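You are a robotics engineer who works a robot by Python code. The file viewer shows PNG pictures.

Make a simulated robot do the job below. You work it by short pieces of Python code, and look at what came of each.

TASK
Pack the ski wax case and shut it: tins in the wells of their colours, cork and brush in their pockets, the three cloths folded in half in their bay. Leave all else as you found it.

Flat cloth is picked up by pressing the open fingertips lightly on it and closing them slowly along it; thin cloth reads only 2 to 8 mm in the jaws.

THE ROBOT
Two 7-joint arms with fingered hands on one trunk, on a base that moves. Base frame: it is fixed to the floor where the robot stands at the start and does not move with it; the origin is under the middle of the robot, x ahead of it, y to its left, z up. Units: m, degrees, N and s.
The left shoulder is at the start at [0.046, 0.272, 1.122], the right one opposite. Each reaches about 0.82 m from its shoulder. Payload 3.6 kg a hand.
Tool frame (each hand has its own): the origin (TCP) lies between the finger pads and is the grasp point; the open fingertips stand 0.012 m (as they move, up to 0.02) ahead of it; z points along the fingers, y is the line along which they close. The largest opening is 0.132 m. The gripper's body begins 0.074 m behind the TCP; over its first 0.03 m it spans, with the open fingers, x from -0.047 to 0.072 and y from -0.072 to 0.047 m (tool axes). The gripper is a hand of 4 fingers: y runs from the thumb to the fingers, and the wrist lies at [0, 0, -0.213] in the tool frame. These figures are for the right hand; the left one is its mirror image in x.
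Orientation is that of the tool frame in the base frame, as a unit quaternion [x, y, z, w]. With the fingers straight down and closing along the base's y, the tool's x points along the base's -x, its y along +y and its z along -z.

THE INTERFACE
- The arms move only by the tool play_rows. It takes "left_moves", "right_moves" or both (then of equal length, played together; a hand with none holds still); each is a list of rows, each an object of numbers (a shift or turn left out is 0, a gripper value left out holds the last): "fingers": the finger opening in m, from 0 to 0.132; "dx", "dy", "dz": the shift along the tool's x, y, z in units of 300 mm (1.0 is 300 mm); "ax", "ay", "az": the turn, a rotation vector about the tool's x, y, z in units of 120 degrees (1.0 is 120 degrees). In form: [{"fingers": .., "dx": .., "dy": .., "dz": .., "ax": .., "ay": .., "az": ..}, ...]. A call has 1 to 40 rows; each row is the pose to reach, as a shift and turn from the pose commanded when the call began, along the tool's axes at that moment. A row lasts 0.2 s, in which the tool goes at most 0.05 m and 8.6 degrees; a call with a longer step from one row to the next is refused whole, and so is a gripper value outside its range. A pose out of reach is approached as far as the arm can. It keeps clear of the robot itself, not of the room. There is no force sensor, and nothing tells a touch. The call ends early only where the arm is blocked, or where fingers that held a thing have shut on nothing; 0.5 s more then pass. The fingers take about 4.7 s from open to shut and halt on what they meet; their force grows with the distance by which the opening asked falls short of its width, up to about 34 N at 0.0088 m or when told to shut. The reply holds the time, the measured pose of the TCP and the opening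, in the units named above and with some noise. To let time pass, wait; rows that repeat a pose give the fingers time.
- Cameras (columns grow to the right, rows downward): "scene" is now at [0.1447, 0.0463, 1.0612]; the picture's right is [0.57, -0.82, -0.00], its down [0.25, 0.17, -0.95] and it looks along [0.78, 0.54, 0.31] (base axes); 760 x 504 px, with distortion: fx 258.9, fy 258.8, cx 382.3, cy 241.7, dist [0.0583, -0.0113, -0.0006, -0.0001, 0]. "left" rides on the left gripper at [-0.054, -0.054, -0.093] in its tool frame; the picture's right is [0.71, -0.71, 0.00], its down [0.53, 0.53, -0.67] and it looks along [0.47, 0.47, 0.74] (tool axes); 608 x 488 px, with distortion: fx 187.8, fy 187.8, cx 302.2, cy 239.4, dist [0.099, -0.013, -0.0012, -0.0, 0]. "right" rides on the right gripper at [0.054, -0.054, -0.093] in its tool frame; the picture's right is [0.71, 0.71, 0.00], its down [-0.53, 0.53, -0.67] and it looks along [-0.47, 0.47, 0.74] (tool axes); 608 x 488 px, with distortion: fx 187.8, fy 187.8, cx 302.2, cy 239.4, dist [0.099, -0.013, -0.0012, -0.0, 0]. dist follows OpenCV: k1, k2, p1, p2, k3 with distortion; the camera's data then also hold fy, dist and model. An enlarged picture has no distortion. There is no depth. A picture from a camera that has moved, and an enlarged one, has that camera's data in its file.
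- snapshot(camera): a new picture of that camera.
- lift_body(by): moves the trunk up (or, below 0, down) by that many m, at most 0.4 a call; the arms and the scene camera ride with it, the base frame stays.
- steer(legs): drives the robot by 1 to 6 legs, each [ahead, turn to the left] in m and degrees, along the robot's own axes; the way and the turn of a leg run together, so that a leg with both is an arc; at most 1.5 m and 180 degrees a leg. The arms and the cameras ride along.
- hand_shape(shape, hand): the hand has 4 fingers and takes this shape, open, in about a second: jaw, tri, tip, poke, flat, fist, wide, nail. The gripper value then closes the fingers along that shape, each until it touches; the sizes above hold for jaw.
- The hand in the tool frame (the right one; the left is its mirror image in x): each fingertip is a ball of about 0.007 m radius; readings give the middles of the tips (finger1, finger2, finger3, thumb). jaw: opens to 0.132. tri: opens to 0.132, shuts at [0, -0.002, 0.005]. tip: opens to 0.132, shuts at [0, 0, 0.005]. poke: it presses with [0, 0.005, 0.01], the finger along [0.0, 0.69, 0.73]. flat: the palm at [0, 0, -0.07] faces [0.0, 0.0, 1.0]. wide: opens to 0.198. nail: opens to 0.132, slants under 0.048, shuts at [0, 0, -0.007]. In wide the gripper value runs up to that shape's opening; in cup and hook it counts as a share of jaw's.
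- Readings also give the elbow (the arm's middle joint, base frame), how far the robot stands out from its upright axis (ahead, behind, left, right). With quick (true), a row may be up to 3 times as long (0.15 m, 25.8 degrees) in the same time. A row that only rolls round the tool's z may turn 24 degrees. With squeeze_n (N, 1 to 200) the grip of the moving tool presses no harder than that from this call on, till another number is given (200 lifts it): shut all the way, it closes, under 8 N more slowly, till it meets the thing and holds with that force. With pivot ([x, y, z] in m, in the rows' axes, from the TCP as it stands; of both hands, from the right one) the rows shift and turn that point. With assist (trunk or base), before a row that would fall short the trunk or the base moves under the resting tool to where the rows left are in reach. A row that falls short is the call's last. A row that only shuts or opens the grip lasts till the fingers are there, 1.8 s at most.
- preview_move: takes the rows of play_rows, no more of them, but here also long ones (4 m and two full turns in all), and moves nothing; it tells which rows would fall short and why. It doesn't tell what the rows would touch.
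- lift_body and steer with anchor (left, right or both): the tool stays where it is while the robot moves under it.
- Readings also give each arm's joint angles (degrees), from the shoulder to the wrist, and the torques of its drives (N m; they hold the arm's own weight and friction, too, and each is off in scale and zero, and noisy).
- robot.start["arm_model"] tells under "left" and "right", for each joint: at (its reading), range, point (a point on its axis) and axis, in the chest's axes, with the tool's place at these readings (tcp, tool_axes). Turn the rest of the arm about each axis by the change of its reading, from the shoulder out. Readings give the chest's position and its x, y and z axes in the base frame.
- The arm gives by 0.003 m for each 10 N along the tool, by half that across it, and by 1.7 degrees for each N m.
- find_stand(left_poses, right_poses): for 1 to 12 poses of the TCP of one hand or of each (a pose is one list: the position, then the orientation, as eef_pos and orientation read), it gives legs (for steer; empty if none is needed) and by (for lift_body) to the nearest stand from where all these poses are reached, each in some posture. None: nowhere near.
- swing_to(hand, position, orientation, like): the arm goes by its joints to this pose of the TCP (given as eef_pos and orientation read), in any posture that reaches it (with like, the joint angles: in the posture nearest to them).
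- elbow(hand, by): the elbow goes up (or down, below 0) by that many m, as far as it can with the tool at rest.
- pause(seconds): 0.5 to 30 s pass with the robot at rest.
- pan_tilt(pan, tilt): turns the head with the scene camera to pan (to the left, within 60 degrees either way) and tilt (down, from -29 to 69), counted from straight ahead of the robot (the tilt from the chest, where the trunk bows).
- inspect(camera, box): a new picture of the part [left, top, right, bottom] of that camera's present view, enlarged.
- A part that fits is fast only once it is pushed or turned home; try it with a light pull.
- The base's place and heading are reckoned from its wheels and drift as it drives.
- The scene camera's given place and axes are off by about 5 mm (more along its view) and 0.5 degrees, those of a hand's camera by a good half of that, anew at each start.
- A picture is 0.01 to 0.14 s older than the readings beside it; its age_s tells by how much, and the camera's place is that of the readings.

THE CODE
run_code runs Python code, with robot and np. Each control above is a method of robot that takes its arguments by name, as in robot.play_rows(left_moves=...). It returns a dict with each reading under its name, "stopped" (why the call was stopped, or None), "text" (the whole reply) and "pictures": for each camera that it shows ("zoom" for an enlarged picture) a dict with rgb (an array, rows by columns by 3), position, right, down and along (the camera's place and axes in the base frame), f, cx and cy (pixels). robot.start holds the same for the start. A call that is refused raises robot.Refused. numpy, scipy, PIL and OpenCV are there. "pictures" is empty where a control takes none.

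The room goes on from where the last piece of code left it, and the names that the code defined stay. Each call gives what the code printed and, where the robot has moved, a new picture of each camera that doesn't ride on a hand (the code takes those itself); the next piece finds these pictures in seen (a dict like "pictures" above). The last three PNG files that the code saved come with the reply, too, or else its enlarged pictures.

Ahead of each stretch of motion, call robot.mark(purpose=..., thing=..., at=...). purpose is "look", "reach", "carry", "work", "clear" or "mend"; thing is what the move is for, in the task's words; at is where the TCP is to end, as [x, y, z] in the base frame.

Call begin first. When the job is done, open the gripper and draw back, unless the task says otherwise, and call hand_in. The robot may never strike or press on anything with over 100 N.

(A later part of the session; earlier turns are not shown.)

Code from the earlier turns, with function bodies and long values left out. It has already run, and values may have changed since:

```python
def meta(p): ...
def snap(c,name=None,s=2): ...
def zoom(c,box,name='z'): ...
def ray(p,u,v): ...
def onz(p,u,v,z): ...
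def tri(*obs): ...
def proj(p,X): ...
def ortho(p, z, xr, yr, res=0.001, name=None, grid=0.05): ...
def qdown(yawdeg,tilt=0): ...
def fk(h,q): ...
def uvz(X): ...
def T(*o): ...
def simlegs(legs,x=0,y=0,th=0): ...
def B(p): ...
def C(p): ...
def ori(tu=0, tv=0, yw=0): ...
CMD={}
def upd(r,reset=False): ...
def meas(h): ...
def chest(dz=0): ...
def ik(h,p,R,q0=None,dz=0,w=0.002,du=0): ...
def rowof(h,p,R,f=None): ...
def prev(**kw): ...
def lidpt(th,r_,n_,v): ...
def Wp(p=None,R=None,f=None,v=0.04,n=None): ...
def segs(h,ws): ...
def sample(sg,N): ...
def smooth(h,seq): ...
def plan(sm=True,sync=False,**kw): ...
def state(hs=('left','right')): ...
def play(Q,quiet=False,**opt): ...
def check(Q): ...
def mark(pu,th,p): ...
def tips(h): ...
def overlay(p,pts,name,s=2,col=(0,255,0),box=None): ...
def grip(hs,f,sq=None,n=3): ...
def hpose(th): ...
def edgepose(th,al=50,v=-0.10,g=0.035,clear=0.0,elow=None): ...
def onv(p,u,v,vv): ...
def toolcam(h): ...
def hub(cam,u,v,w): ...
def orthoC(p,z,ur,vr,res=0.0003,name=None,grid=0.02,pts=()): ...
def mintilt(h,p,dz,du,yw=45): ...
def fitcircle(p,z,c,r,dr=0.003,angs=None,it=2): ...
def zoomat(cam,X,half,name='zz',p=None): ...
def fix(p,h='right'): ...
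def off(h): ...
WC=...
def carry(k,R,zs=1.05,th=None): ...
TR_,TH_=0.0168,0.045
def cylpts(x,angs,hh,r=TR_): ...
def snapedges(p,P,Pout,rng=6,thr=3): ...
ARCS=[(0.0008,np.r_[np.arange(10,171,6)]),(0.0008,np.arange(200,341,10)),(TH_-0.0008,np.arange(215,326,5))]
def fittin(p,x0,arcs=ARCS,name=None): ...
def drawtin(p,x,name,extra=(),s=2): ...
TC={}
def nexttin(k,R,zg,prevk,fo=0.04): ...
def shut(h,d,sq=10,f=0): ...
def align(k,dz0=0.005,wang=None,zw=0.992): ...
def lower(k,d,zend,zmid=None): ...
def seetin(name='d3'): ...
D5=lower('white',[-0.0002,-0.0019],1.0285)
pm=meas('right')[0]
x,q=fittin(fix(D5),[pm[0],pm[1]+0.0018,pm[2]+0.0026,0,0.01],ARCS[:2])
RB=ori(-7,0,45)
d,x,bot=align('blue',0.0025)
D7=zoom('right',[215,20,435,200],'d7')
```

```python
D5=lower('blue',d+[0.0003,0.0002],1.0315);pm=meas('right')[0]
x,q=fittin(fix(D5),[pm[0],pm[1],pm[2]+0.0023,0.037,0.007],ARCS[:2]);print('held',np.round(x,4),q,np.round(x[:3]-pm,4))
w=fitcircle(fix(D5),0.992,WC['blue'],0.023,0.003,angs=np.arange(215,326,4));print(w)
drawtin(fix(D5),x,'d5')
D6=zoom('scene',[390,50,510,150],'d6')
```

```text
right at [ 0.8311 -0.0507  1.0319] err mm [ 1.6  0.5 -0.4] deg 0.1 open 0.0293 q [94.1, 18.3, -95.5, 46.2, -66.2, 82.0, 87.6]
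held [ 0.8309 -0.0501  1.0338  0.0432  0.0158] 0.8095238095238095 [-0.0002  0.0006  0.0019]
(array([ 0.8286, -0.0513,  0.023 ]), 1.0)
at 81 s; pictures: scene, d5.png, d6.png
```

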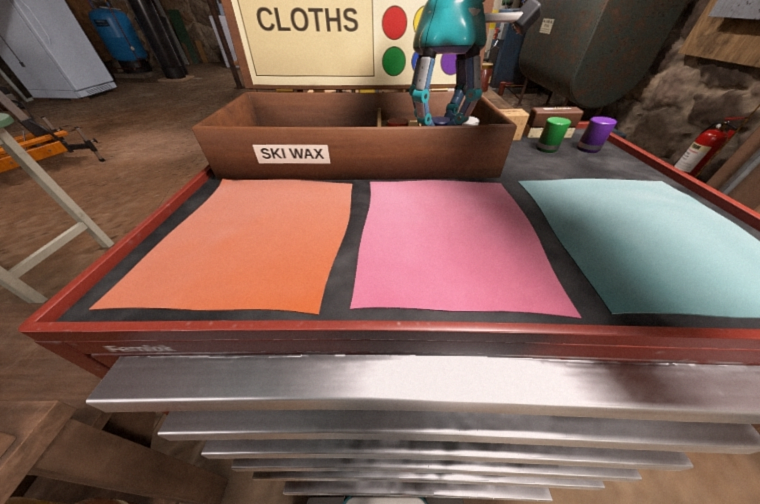

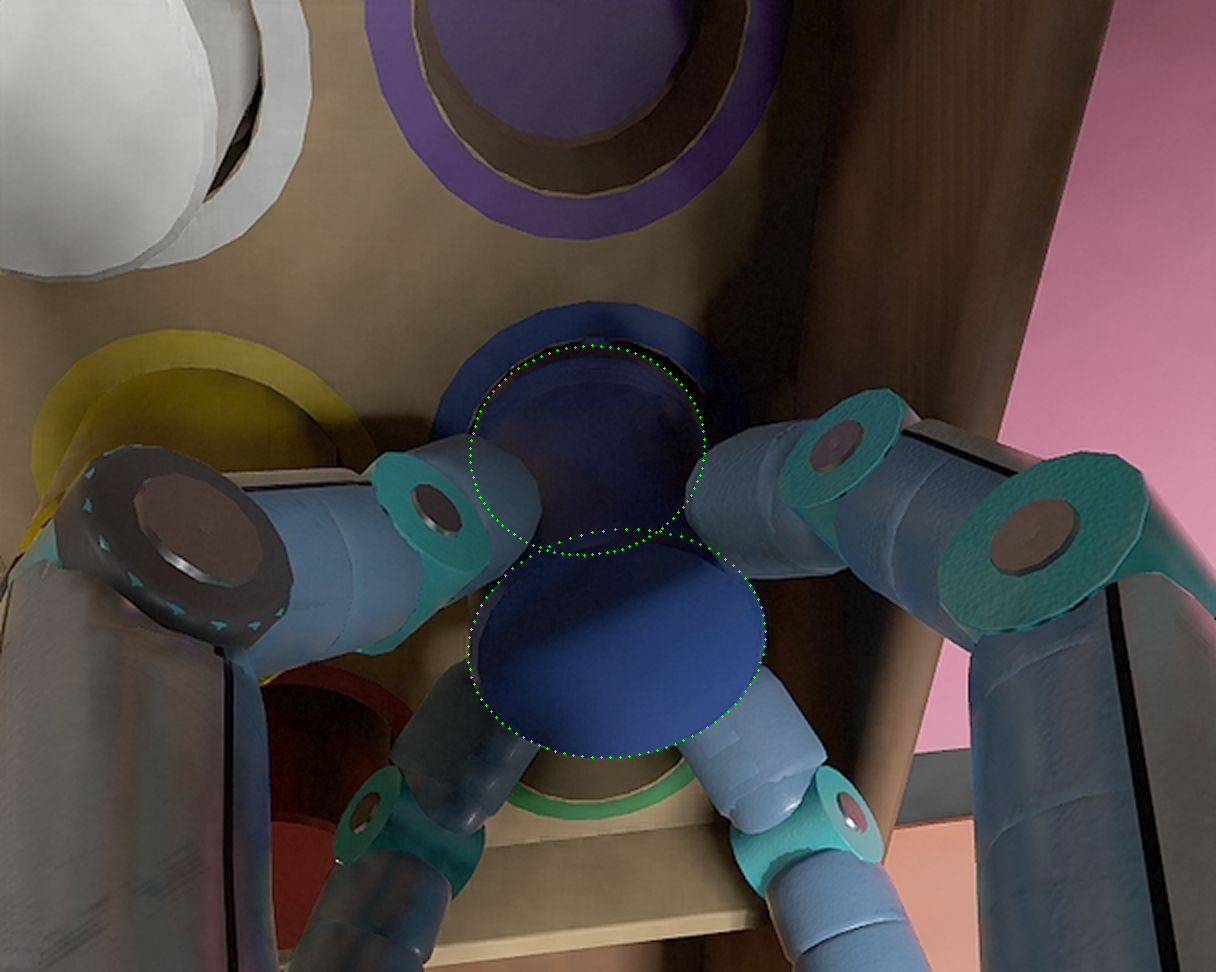

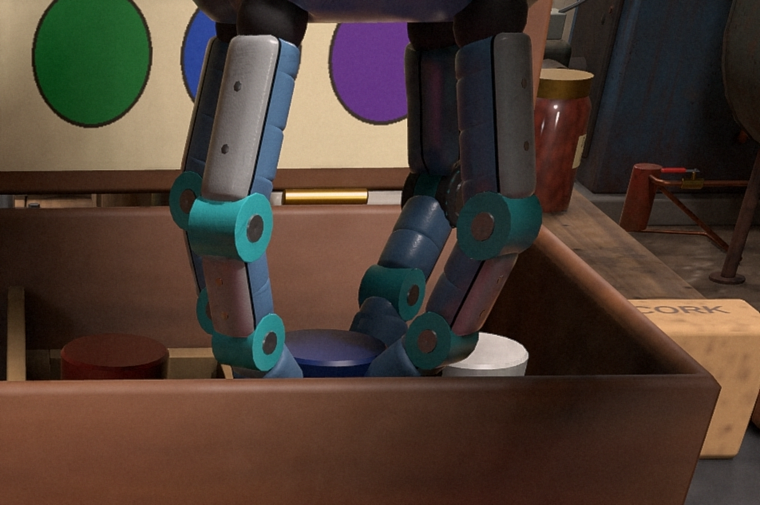

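```python
RG=ori(-3.5,0,45)
print(ik('right',[*TC['green'],1.007],RG),ik('right',[0.828,0.002,1.032],RG),ik('right',[0.828,0.002,1.095],RG))
nexttin('green',RG,1.008,'blue',0.035)
e=seetin();zoom('scene',[350,80,650,190],'d6');
```

```text
(array([ 86.,  33., -97.,  36., -68.,  80.,  62.]), np.float64(0.0), np.float64(0.0)) (array([ 96.,  11., -96.,  42., -67.,  80.,  91.]), np.float64(0.0), np.float64(0.0)) (array([101.,  14., -94.,  43., -65.,  85.,  91.]), np.float64(0.0), np.float64(0.0))
right opening 0.0336 [[0.0237, -0.0008, 0.0056], [-0.0001, 0.0244, 0.006], [-0.0229, -0.0004, 0.0048], [0.0006, -0.0248, 0.0051]] None
preview(12): every row is in reach
right at [ 0.892  -0.2543  1.0072] err mm [ 1.5  0.3 -0.8] deg 0.4 open 0.0451 q [85.6, 32.8, -95.6, 36.1, -69.2, 80.2, 62.4]
on table [ 0.8935 -0.2535  1.0093 -0.0037  0.0063] 0.9 [0.0015 0.0008 0.0021]
at 85 s; pictures: scene, d3.png, d6.png
```

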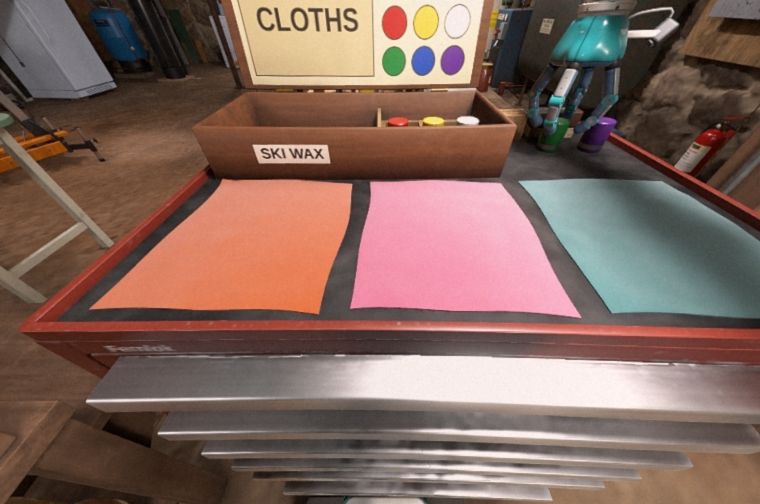

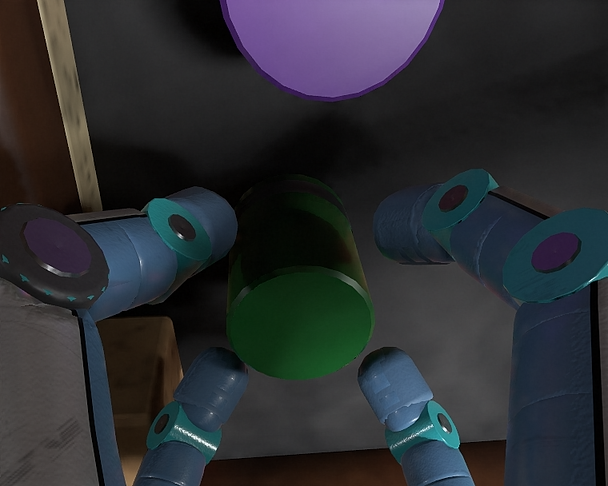

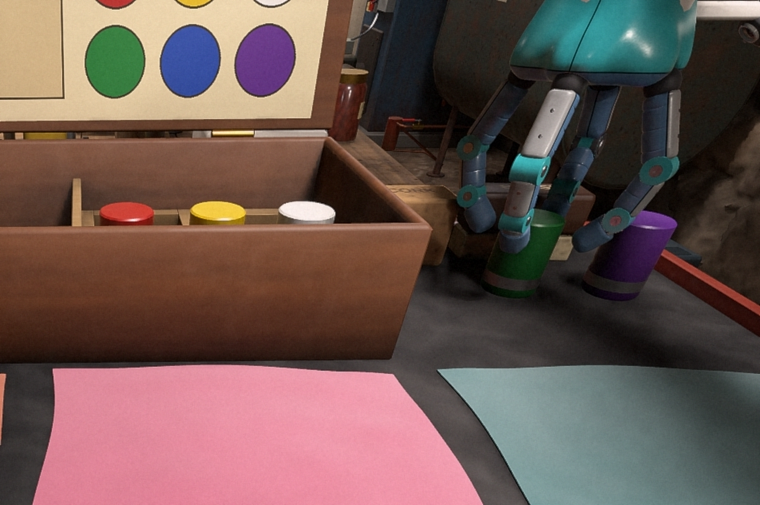

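```python
WC['green']=WC['green']+[-0.0008,0];WC['purple']=np.array([0.8296,-0.1052])
shut('right',[0.0018,0.0008,0.0009])
carry('green',RG,1.056)
d,x,bot=align('green',0.0015)
```

```text
opening 0.0278 [[0.0213, 0.0, 0.0054], [-0.0002, 0.0223, 0.0062], [-0.0213, 0.0008, 0.0047], [-0.0001, -0.0198, 0.0053]] None
preview(13): every row is in reach
right at [0.8286 0.002  1.0552] err mm [ 1.6  0.1 -0.8] deg 0.4 open 0.0278 q [97.9, 12.0, -95.0, 42.1, -66.0, 81.9, 91.0]
held [0.8281 0.0029 1.0572 0.0102 0.0098] 0.86 top-tcp [-0.0004  0.0009  0.002 ] bottom [0.8277 0.0024 1.0122]
well (array([0.8274, 0.003 , 0.0231]), 1.0) prior [0.8277 0.0023]
d [-0.0003  0.0006]
at 89 s; pictures: scene, d5.png
```

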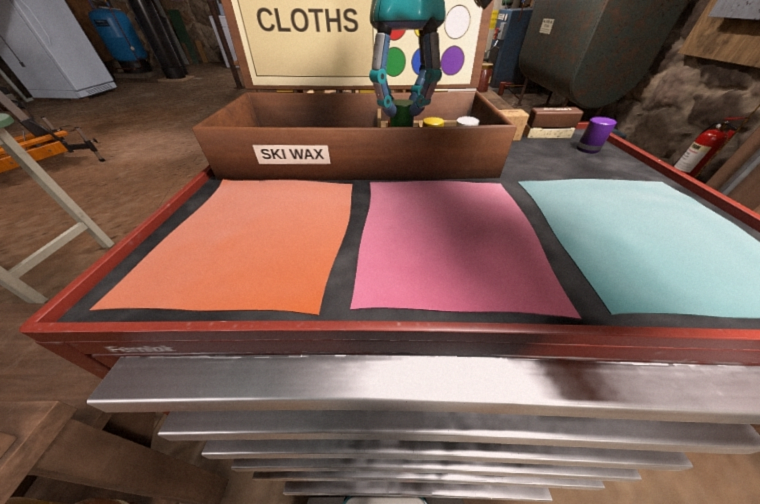

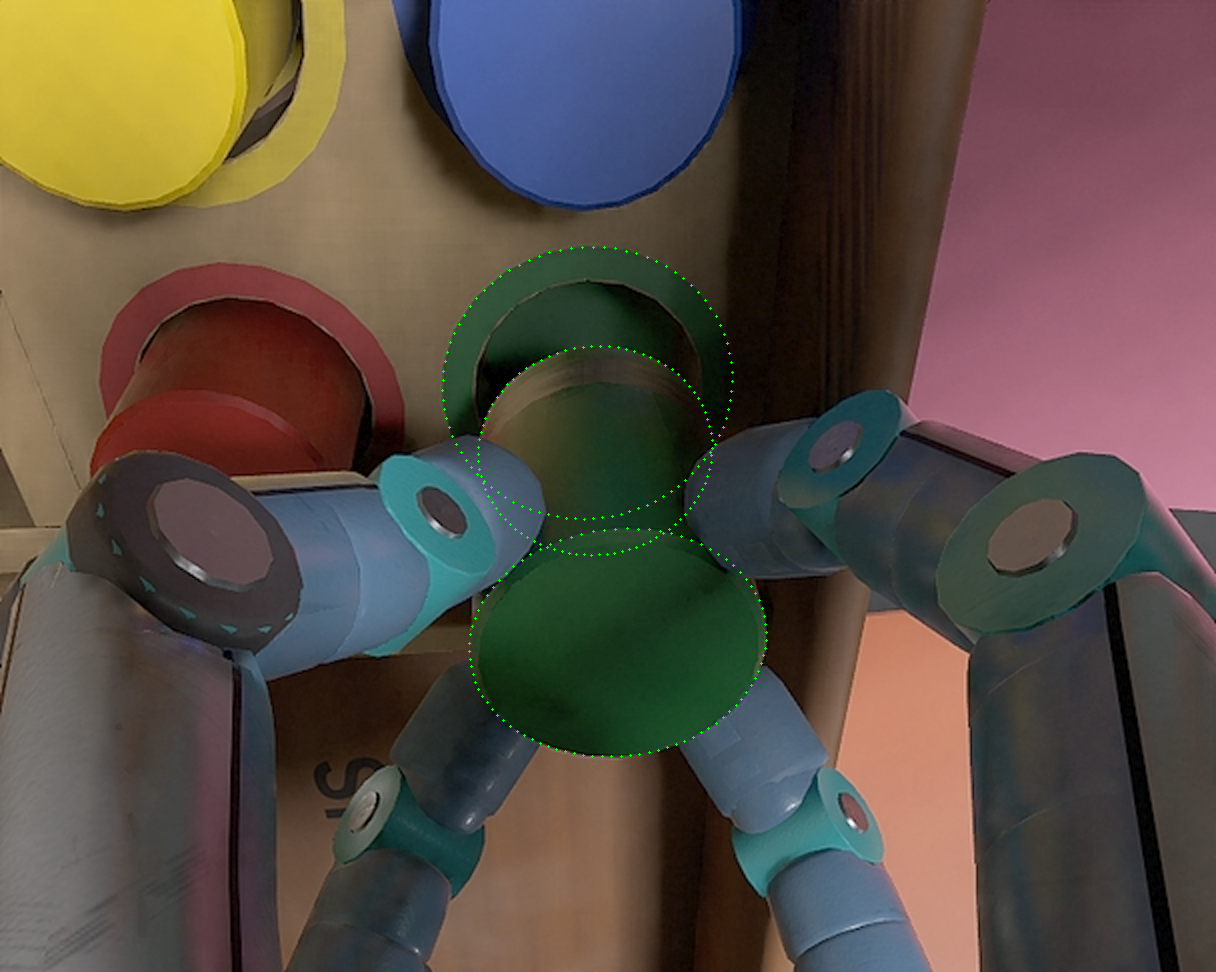

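```python
D5=lower('green',d+[0.0003,0.0],1.0325);pm=meas('right')[0]
x,q=fittin(fix(D5),[pm[0],pm[1]+0.0009,pm[2]+0.002,0.01,0.01],ARCS[:2]);print('held',np.round(x,4),q,np.round(x[:3]-pm,4))
w=fitcircle(fix(D5),0.992,WC['green'],0.023,0.003,angs=np.arange(215,326,4));print(w)
drawtin(fix(D5),x,'d5')
```

```text
right at [0.8279 0.0026 1.0325] err mm [ 0.9  0.2 -0.8] deg 0.4 open 0.0278 q [95.9, 10.8, -95.7, 41.2, -66.8, 80.1, 90.7]
held [0.8278 0.0035 1.0343 0.0136 0.0127] 0.8571428571428571 [-0.      0.001   0.0018]
(array([0.8275, 0.003 , 0.023 ]), 1.0)
at 90 s; pictures: scene, d5.png
```

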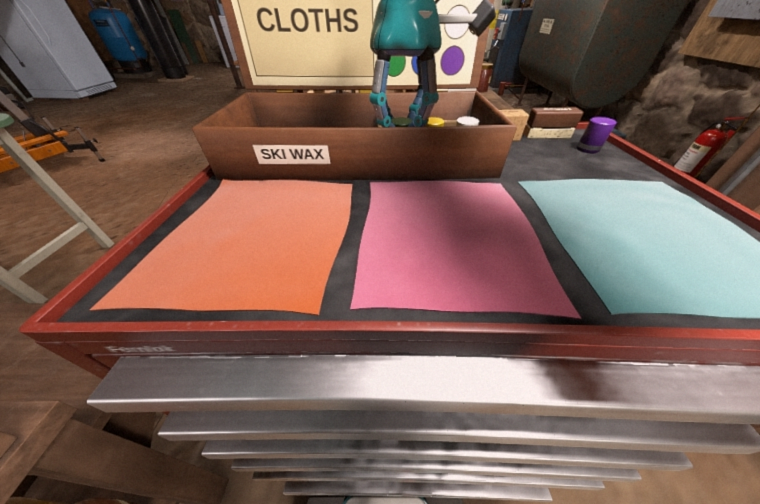

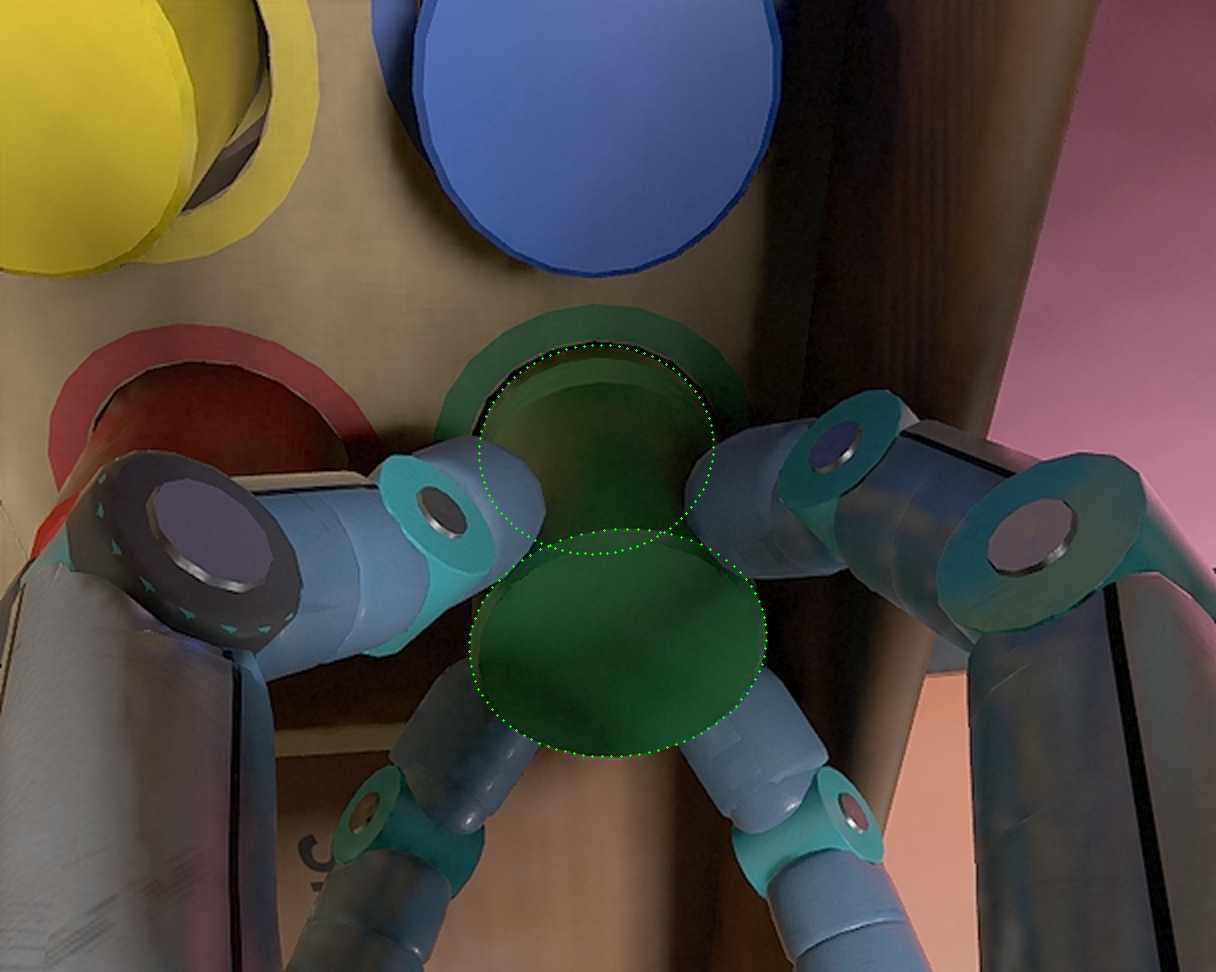

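```python
RP=ori(-3.5,0,45)
nexttin('purple',RP,1.008,'green',0.035)
e=seetin();zoom('scene',[350,80,650,190],'d6');R11=snap('right')
```

```text
right opening 0.0346 [[0.024, 0.0005, 0.0057], [0.0003, 0.0242, 0.0051], [-0.0243, -0.0001, 0.0055], [-0.0004, -0.0236, 0.0052]] None
preview(15): every row is in reach
right at [ 0.8883 -0.3198  1.0075] err mm [ 1.2  0.5 -0.9] deg 0.5 open 0.047 q [83.7, 38.9, -95.5, 36.0, -69.0, 80.2, 56.0]
on table [ 0.889  -0.3194  1.0096 -0.0061  0.0052] 0.92 [0.0007 0.0004 0.0021]
at 95 s; pictures: scene, d3.png, d6.png, right.png
```

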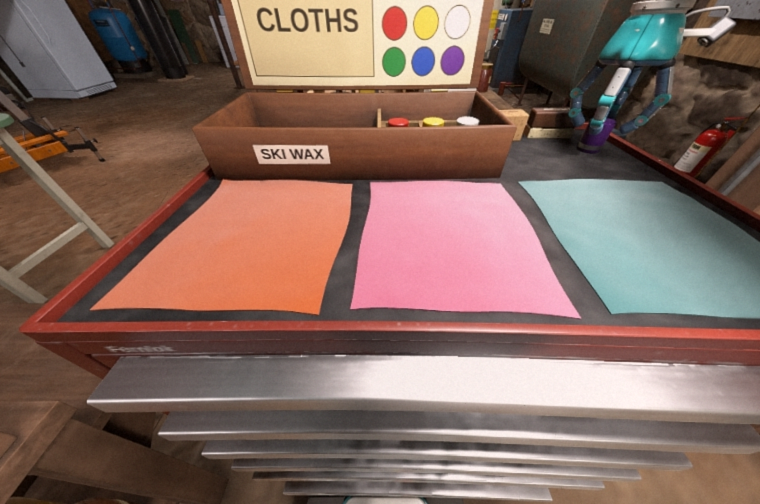

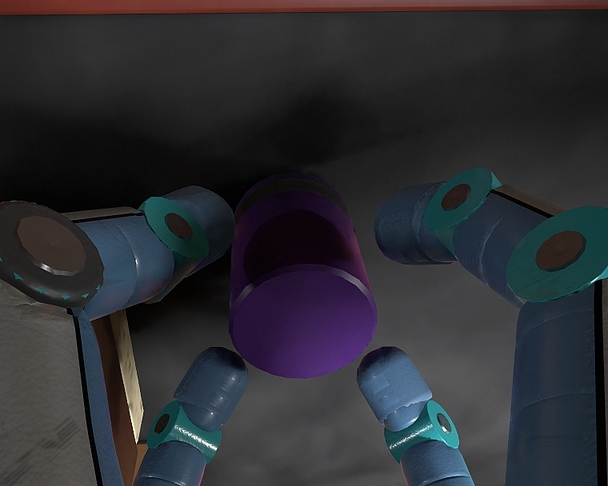

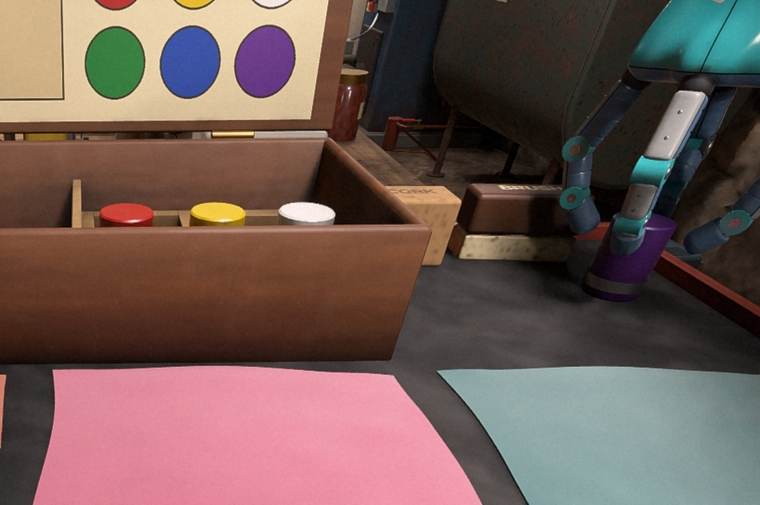

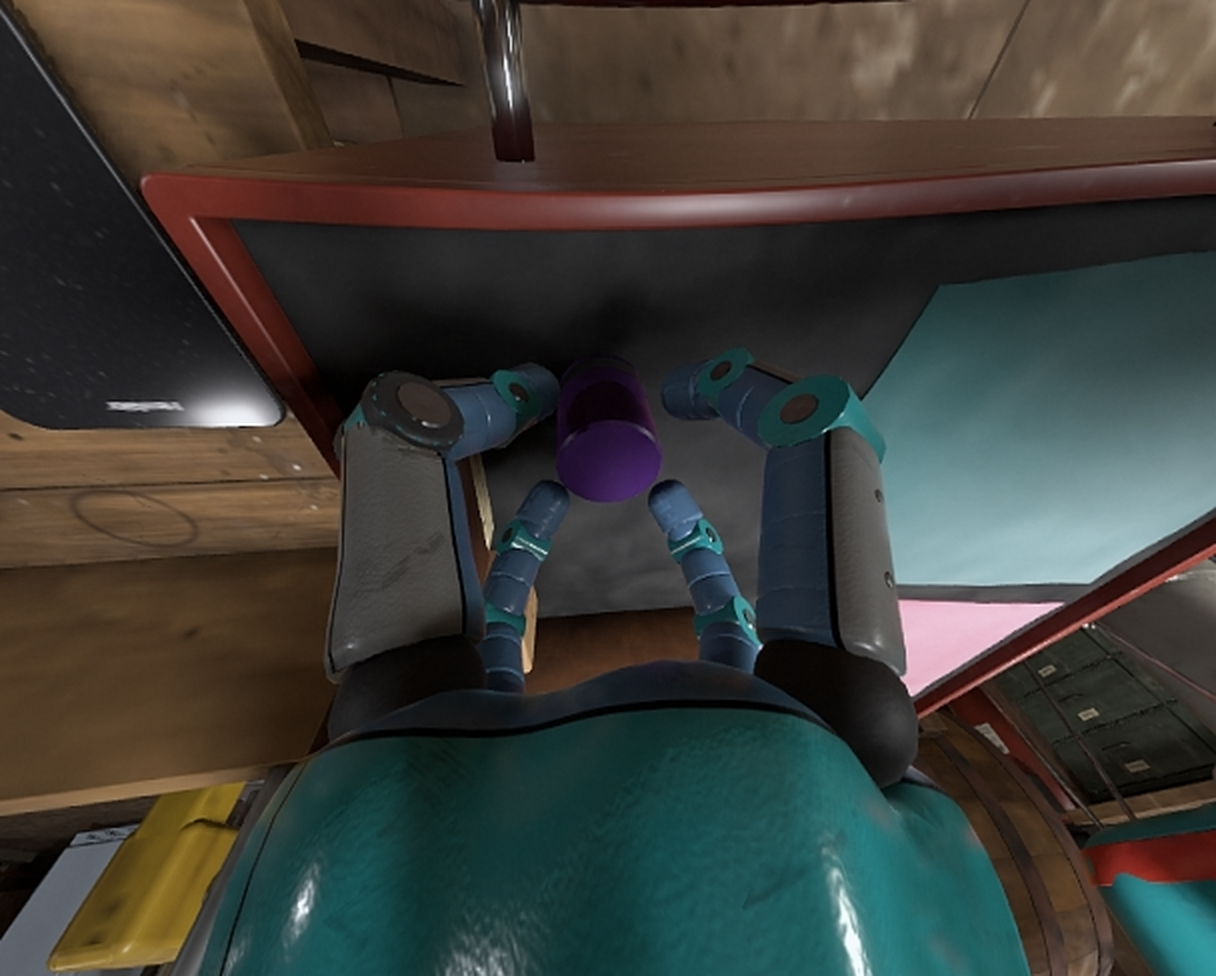

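```python
shut('right',[0.001,0.0004,0.0007])
carry('purple',RP,1.058)
d,x,bot=align('purple',0.0015,np.r_[np.arange(160,215,3),np.arange(325,385,3)])
for k,c in(('blue',(0.8286,-0.0513)),('green',(0.8275,0.003))): print(k,fitcircle(fix(zoom('right',[215,110,395,290],'zz')),0.992,c,0.023,0.002,angs=np.arange(215,326,4)))
```

```text
opening 0.0302 [[0.0221, -0.0006, 0.0048], [0.0, 0.0214, 0.0055], [-0.0193, -0.0001, 0.0043], [0.0002, -0.0211, 0.0051]] None
preview(12): every row is in reach
right at [ 0.8294 -0.1045  1.0571] err mm [ 1.2  0.8 -0.9] deg 0.4 open 0.0301 q [96.2, 31.3, -96.6, 62.4, -67.8, 78.2, 90.8]
held [ 0.8294 -0.1051  1.0583  0.0027  0.0033] 0.84 top-tcp [ 0.     -0.0005  0.0012] bottom [ 0.8293 -0.1052  1.0133]
well (array([ 0.8332, -0.1074,  0.0192]), 1.0) prior [ 0.8296 -0.1052]
d [ 0.0039 -0.0022]
blue (array([-30.335 ,  30.2725,  43.507 ]), 0.83)
green (array([ 0.8254, -0.0065,  0.0197]), 1.0)
at 100 s; pictures: scene, d5.png, zz.png
```

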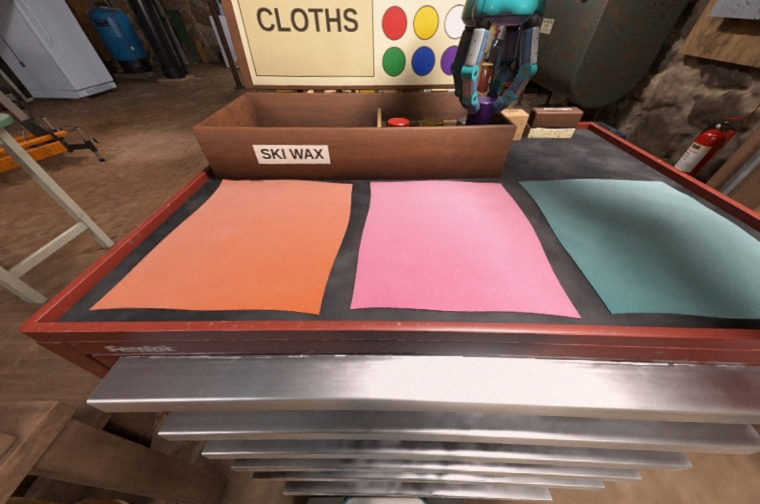

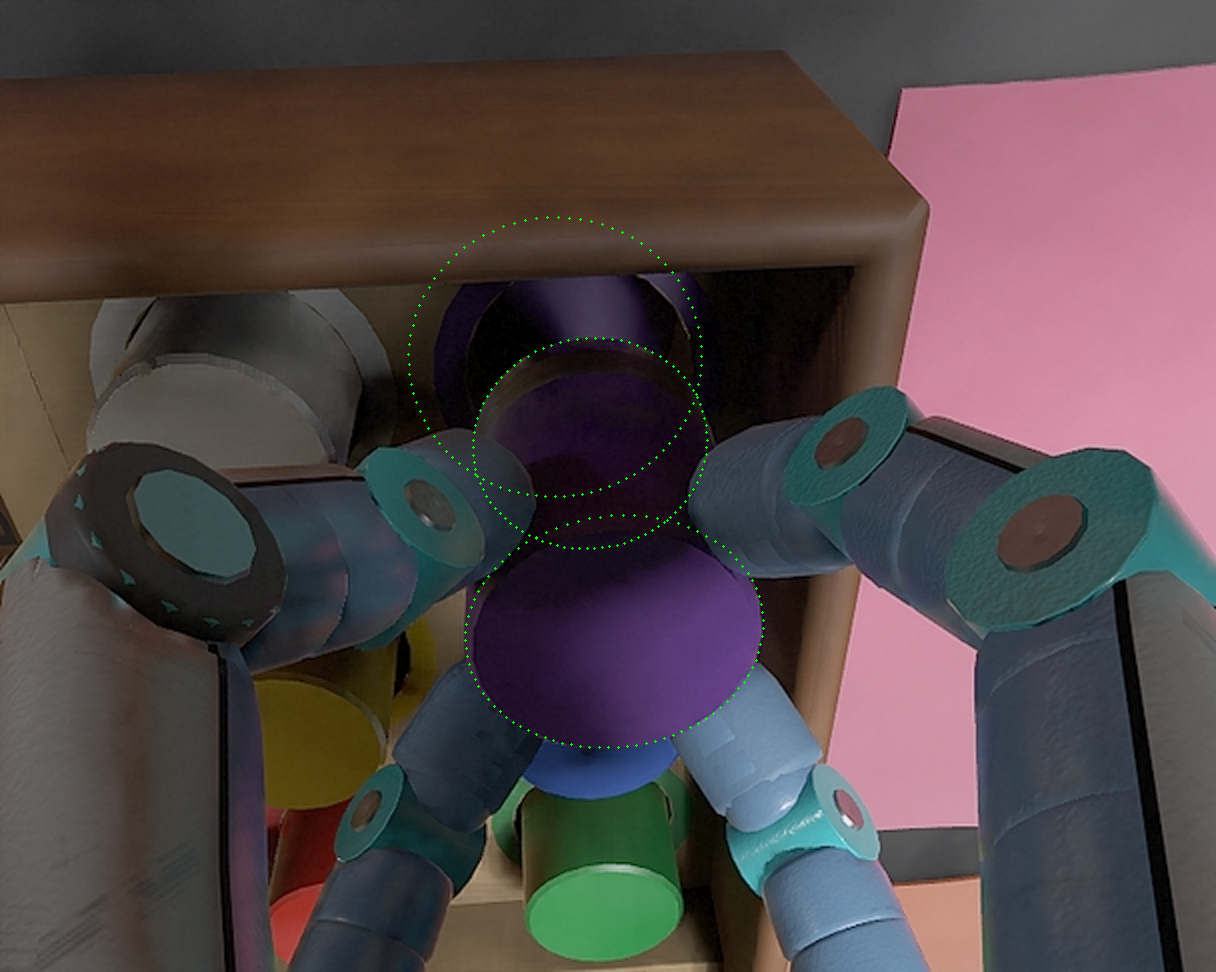

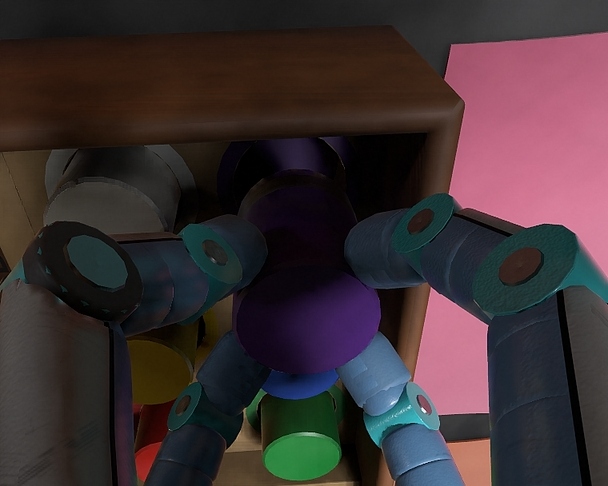

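```python
def avgzoom(cam,box,n=4,gam=0.5):
    ps=[zoom(cam,box,'zz') for i in range(n)];p=dict(ps[0]);m=np.mean([q['rgb'].astype(float) for q in ps],0)
    p['rgb']=(255*(m/255)**gam).astype(np.uint8)
    for k in('position','right','down','along'): p[k]=np.mean([q[k] for q in ps],0)
    return p
D8=fix(avgzoom('right',[250,140,360,260]));pm=meas('right')[0]
for z0 in(0.001,0.002,0.003):
  for dv in (0,0.001):
    x,q=fittin(D8,[pm[0],pm[1]+dv,pm[2]+z0,0.005,0.0]);print(np.round(x,4),round(q,2),np.round(cylpts(x,np.array([0]),TH_,0)[0],4))
an=np.r_[np.arange(170,215,3),np.arange(325,370,3)]
print(fitcircle(D8,0.992,WC['purple'],0.023,0.0015,angs=an),fitcircle(D8,0.992,WC['purple'],0.018,0.0015,angs=an))
drawtin(D8,x,'d5',[(*WC['purple'],0.992,0.023),(*WC['purple'],0.992,0.018)])
```

```text
[ 0.8296 -0.105   1.0585  0.0083  0.0055] 0.87 [ 0.8292 -0.1053  1.0135]
[ 0.8296 -0.105   1.0585  0.0081  0.0052] 0.84 [ 0.8292 -0.1052  1.0135]
[ 0.8296 -0.105   1.0585  0.0087  0.0055] 0.86 [ 0.8292 -0.1053  1.0135]
[ 8.2920e-01 -1.0270e-01  1.0569e+00 -2.0000e-04  4.9600e-02] 0.78 [ 0.8292 -0.1049  1.012 ]
[ 8.2920e-01 -1.0270e-01  1.0569e+00 -2.0000e-04  4.9900e-02] 0.8 [ 0.8292 -0.1049  1.012 ]
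[ 0.8302 -0.1041  1.0598 -0.0346 -0.003 ] 0.59 [ 0.8318 -0.1039  1.0149]
(array([ 0.8294, -0.106 ,  0.023 ]), 0.94) (array([ 0.8294, -0.1052,  0.0183]), 0.93)
at 100 s; pictures: zz.png, d5.png
```

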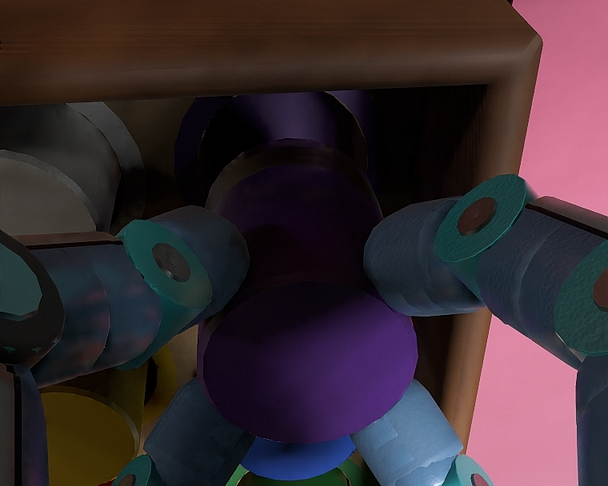

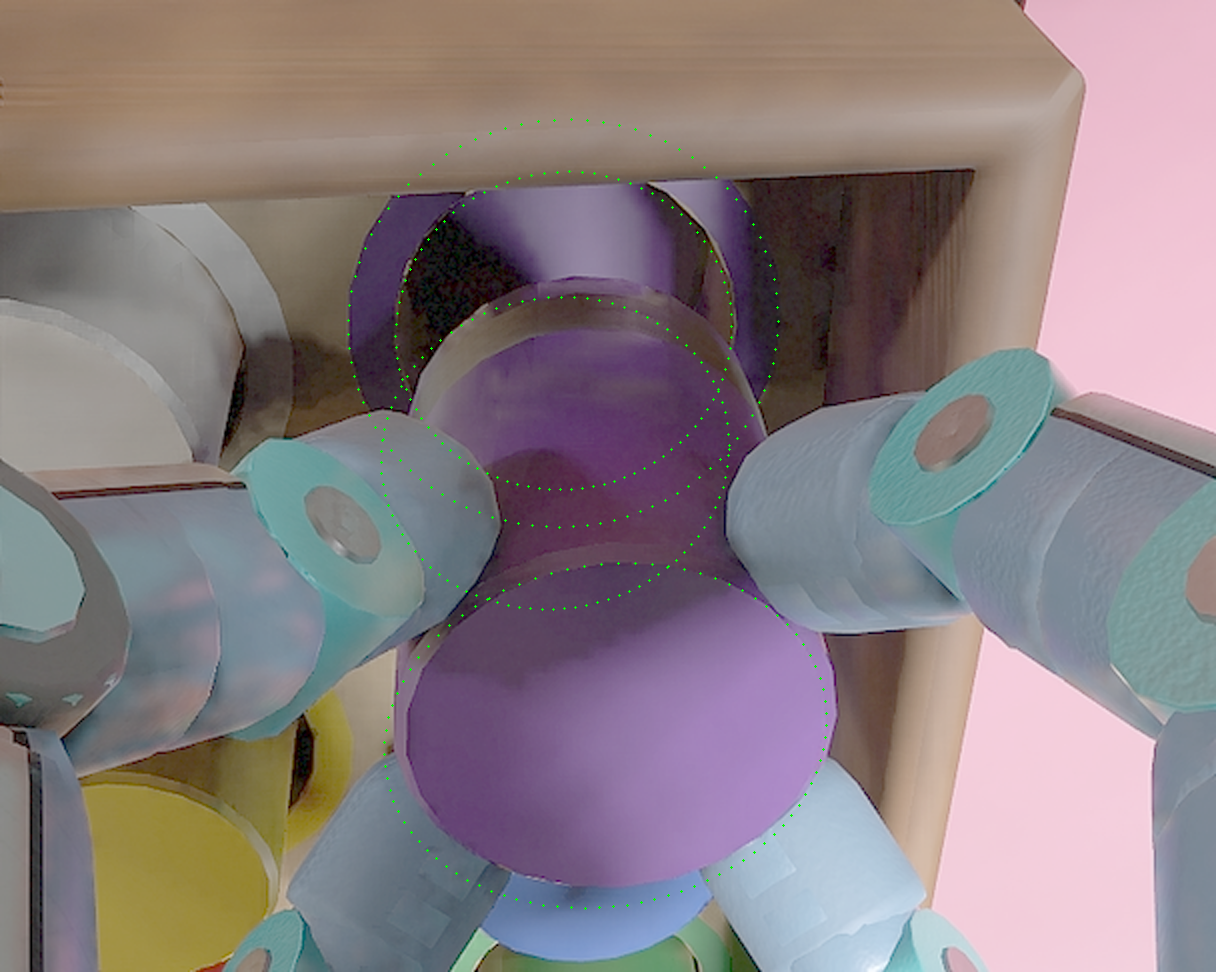

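```python
D5=lower('purple',[0.0006,0.0001],1.0328);pm=meas('right')[0]
D8=fix(avgzoom('right',[250,140,360,260]))
x,q=fittin(D8,[pm[0],pm[1]-0.0005,pm[2]+0.0013,0.008,0.005],ARCS[:2]);print('held',np.round(x,4),q,np.round(x[:3]-pm,4))
drawtin(D8,x,'d5',[(*WC['purple'],0.992,0.023),(*WC['purple'],0.992,0.018)])
```

```text
right at [ 0.83   -0.1048  1.0334] err mm [ 1.3  0.5 -0.3] deg 0.4 open 0.0301 q [94.1, 30.2, -97.2, 61.5, -68.9, 76.2, 90.5]
held [ 0.8304 -0.1051  1.0347  0.0112  0.0039] 0.8536585365853658 [ 0.0003 -0.0003  0.0013]
at 101 s; pictures: scene, zz.png, d5.png
```

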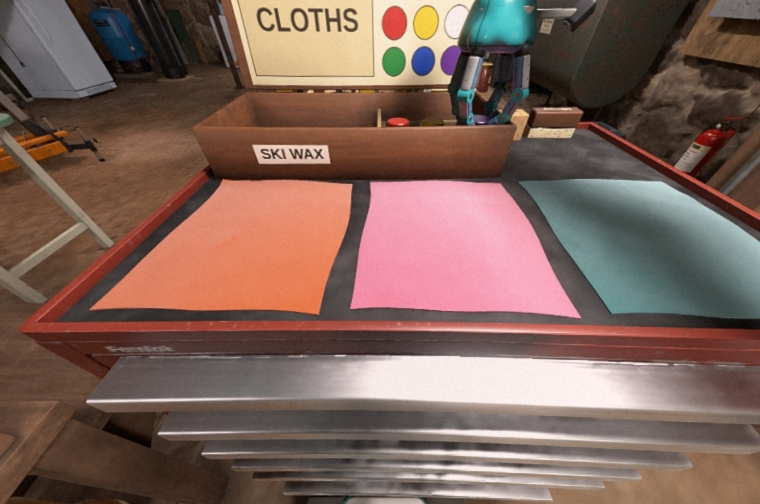

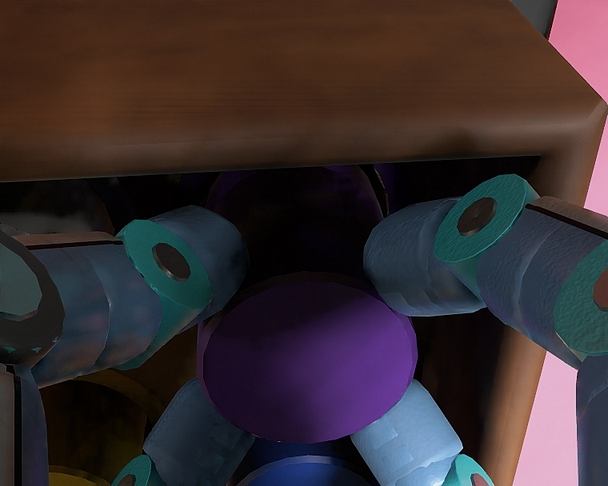

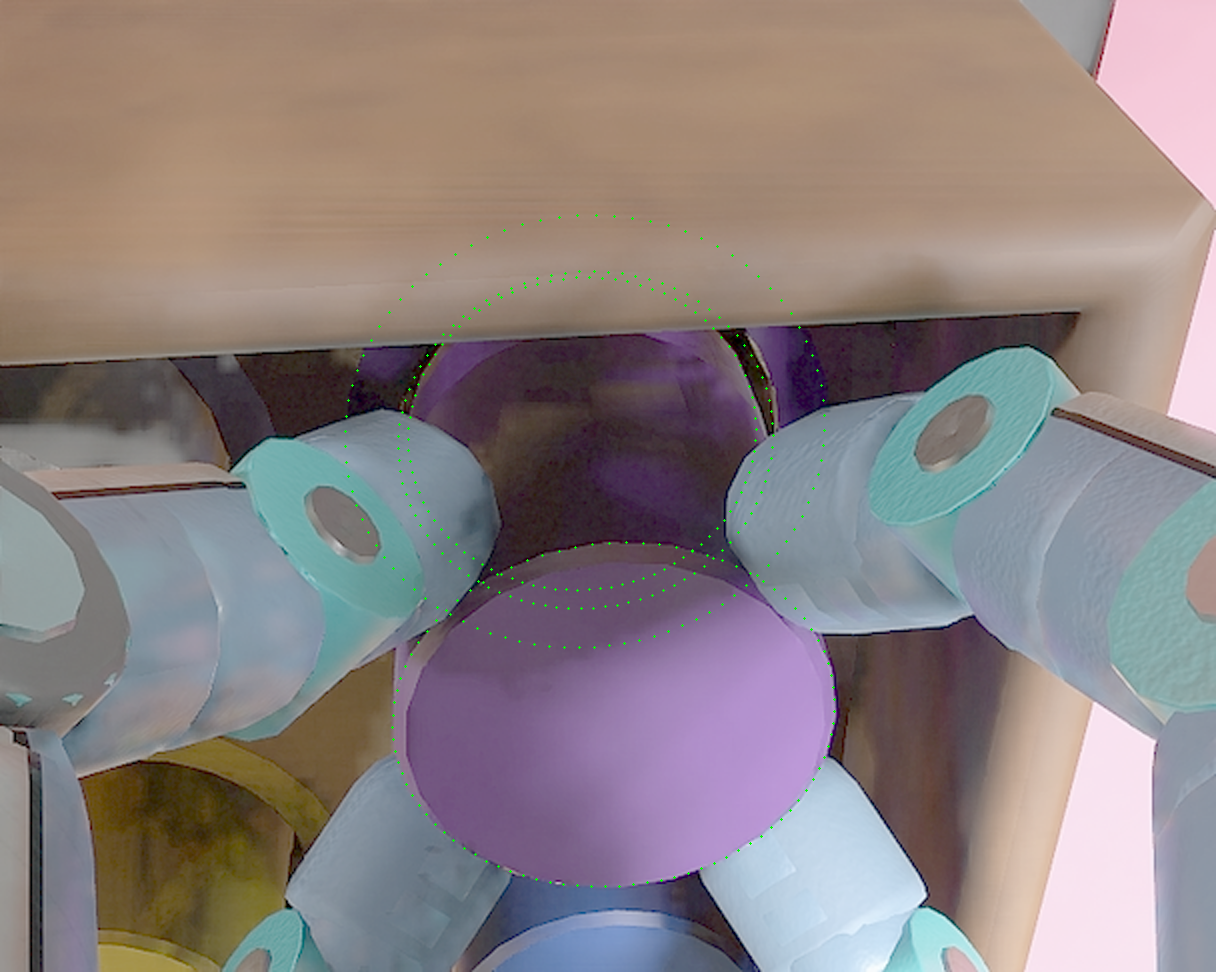

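```python
def handpts(h,p,R,rt,cam=True):
    xs=[0.007,0.0363,0.0495,0.057,0.073]
    J=[(rt,0.005),(np.interp(rt,xs,[0.0215,0.051,0.0587,0.063,0.073]),np.interp(rt,xs,[-0.014,-0.0145,-0.015,-0.016,-0.019])),(np.interp(rt,xs,[0.038,0.057,0.0597,0.0617,0.062]),np.interp(rt,xs,[-0.0395,-0.044,-0.043,-0.044,-0.047])),(0.035,-0.082)]
    rad=[0.007,0.0105,0.012,0.011];P=[]
    for d in((1,0),(0,1),(-1,0),(0,-1)):
        for i in range(3):
            for s in np.linspace(0,1,6):
                r_=J[i][0]*(1-s)+J[i+1][0]*s;z=J[i][1]*(1-s)+J[i+1][1]*s;P.append([r_*d[0],r_*d[1],z,rad[i]*(1-s)+rad[i+1]*s])
    for z,r_ in((-0.105,0.052),(-0.13,0.045),(-0.16,0.036),(-0.19,0.036),(-0.213,0.045)): P.append([0,0,z,r_])
    if cam: P.append([0.06*(1 if h=='right' else -1),-0.06,-0.102,0.022])
    P=np.array(P);return p+R.apply(P[:,:3]),P[:,3]
def dbox(P,lo,hi): d=np.maximum(np.array(lo)-P,P-np.array(hi));return np.linalg.norm(np.maximum(d,0),axis=1)+np.minimum(d.max(1),0)
def dcyl(P,c,r,zt): d=np.stack([np.linalg.norm(P[:,:2]-c,axis=1)-r,P[:,2]-zt],-1);return np.linalg.norm(np.maximum(d,0),axis=1)+np.minimum(d.max(1),0)
OBS=dict(right=((0.793,-0.1455,0.96),(0.98,-0.1375,1.0355)),front=((0.789,-0.1455,0.96),(0.801,0.267,1.0355)),back=((0.969,-0.1455,0.96),(0.98,0.267,1.0355)),left=((0.789,0.259,0.96),(0.98,0.267,1.0355)),div=((0.8,0.031,0.96),(0.97,0.035,1.016)),insert=((0.8,-0.138,0.96),(0.97,0.031,0.992)),lid=((0.985,-0.1455,1.03),(1.02,0.267,1.225)))
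def clear(h,p,R,rt):
    P,rad=handpts(h,np.array(p),R,rt);o={k:(dbox(P,*b)-rad).min() for k,b in OBS.items()}
    for k,c in WC.items(): o[k]=(dcyl(P,c,0.0168,1.015)-rad).min()
    return {k:round(v*1000,1) for k,v in o.items() if v<0.012}
RK=ori(18.5,7,45)
print(ik('right',[0.940,-0.012,1.02],RK),ik('right',[0.935,-0.02,1.09],RK))
print('pick',clear('right',[0.947,-0.1995,0.998],RK,0.041))
for z in(1.03,1.022,1.016): print('place',z,clear('right',[0.9385,-0.013,z],RK,0.033))
p,R0=CMD['right'];mark('clear','purple tin',[p[0],p[1],1.07]);grip('right',0.035,n=1)
g=np.array([0.940,-0.203,1.052])
Q=plan(right=[Wp([p[0],p[1],1.058],v=0.015),Wp([p[0]+0.03,p[1]-0.03,1.08],ori(5,3,45),0.045,v=0.03),Wp([0.925,-0.20,1.075],RK,0.064,v=0.03),Wp(g,RK,0.07,v=0.02)])
if check(Q):
    mark('reach','cork',g);play(Q)
R12=snap('right');D1=zoom('right',[215,90,395,290],'d1');zoom('scene',[350,50,650,190],'d6');
```

```text
(array([ 92.,   8., -97.,  27., -74.,  59.,  81.]), np.float64(0.0), np.float64(0.0)) (array([ 98.,  16., -96.,  39., -74.,  63.,  86.]), np.float64(0.0), np.float64(0.0))
pick {'right': np.float64(5.7), 'back': np.float64(8.1), 'lid': np.float64(9.7)}
place 1.03 {'back': np.float64(-3.0), 'div': np.float64(11.6), 'lid': np.float64(7.9), 'red': np.float64(11.0), 'yellow': np.float64(3.6)}
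place 1.022 {'back': np.float64(-5.6), 'div': np.float64(6.6), 'insert': np.float64(8.1), 'lid': np.float64(7.9), 'red': np.float64(5.4), 'yellow': np.float64(-3.5)}
place 1.016 {'back': np.float64(-8.0), 'div': np.float64(3.0), 'insert': np.float64(2.1), 'lid': np.float64(7.9), 'red': np.float64(1.5), 'yellow': np.float64(-6.7)}
right opening 0.0338 [[0.0236, 0.0005, 0.0045], [0.0, 0.0233, 0.0051], [-0.0229, 0.0008, 0.0047], [0.0001, -0.0248, 0.005]] None
preview(11): every row is in reach
right at [ 0.9408 -0.2031  1.0511] err mm [ 0.8 -0.1 -0.9] deg 0.2 open 0.069 q [89.5, 41.2, -94.6, 57.6, -77.7, 56.9, 78.2]
at 105 s; pictures: scene, right.png, d1.png, d6.png
```

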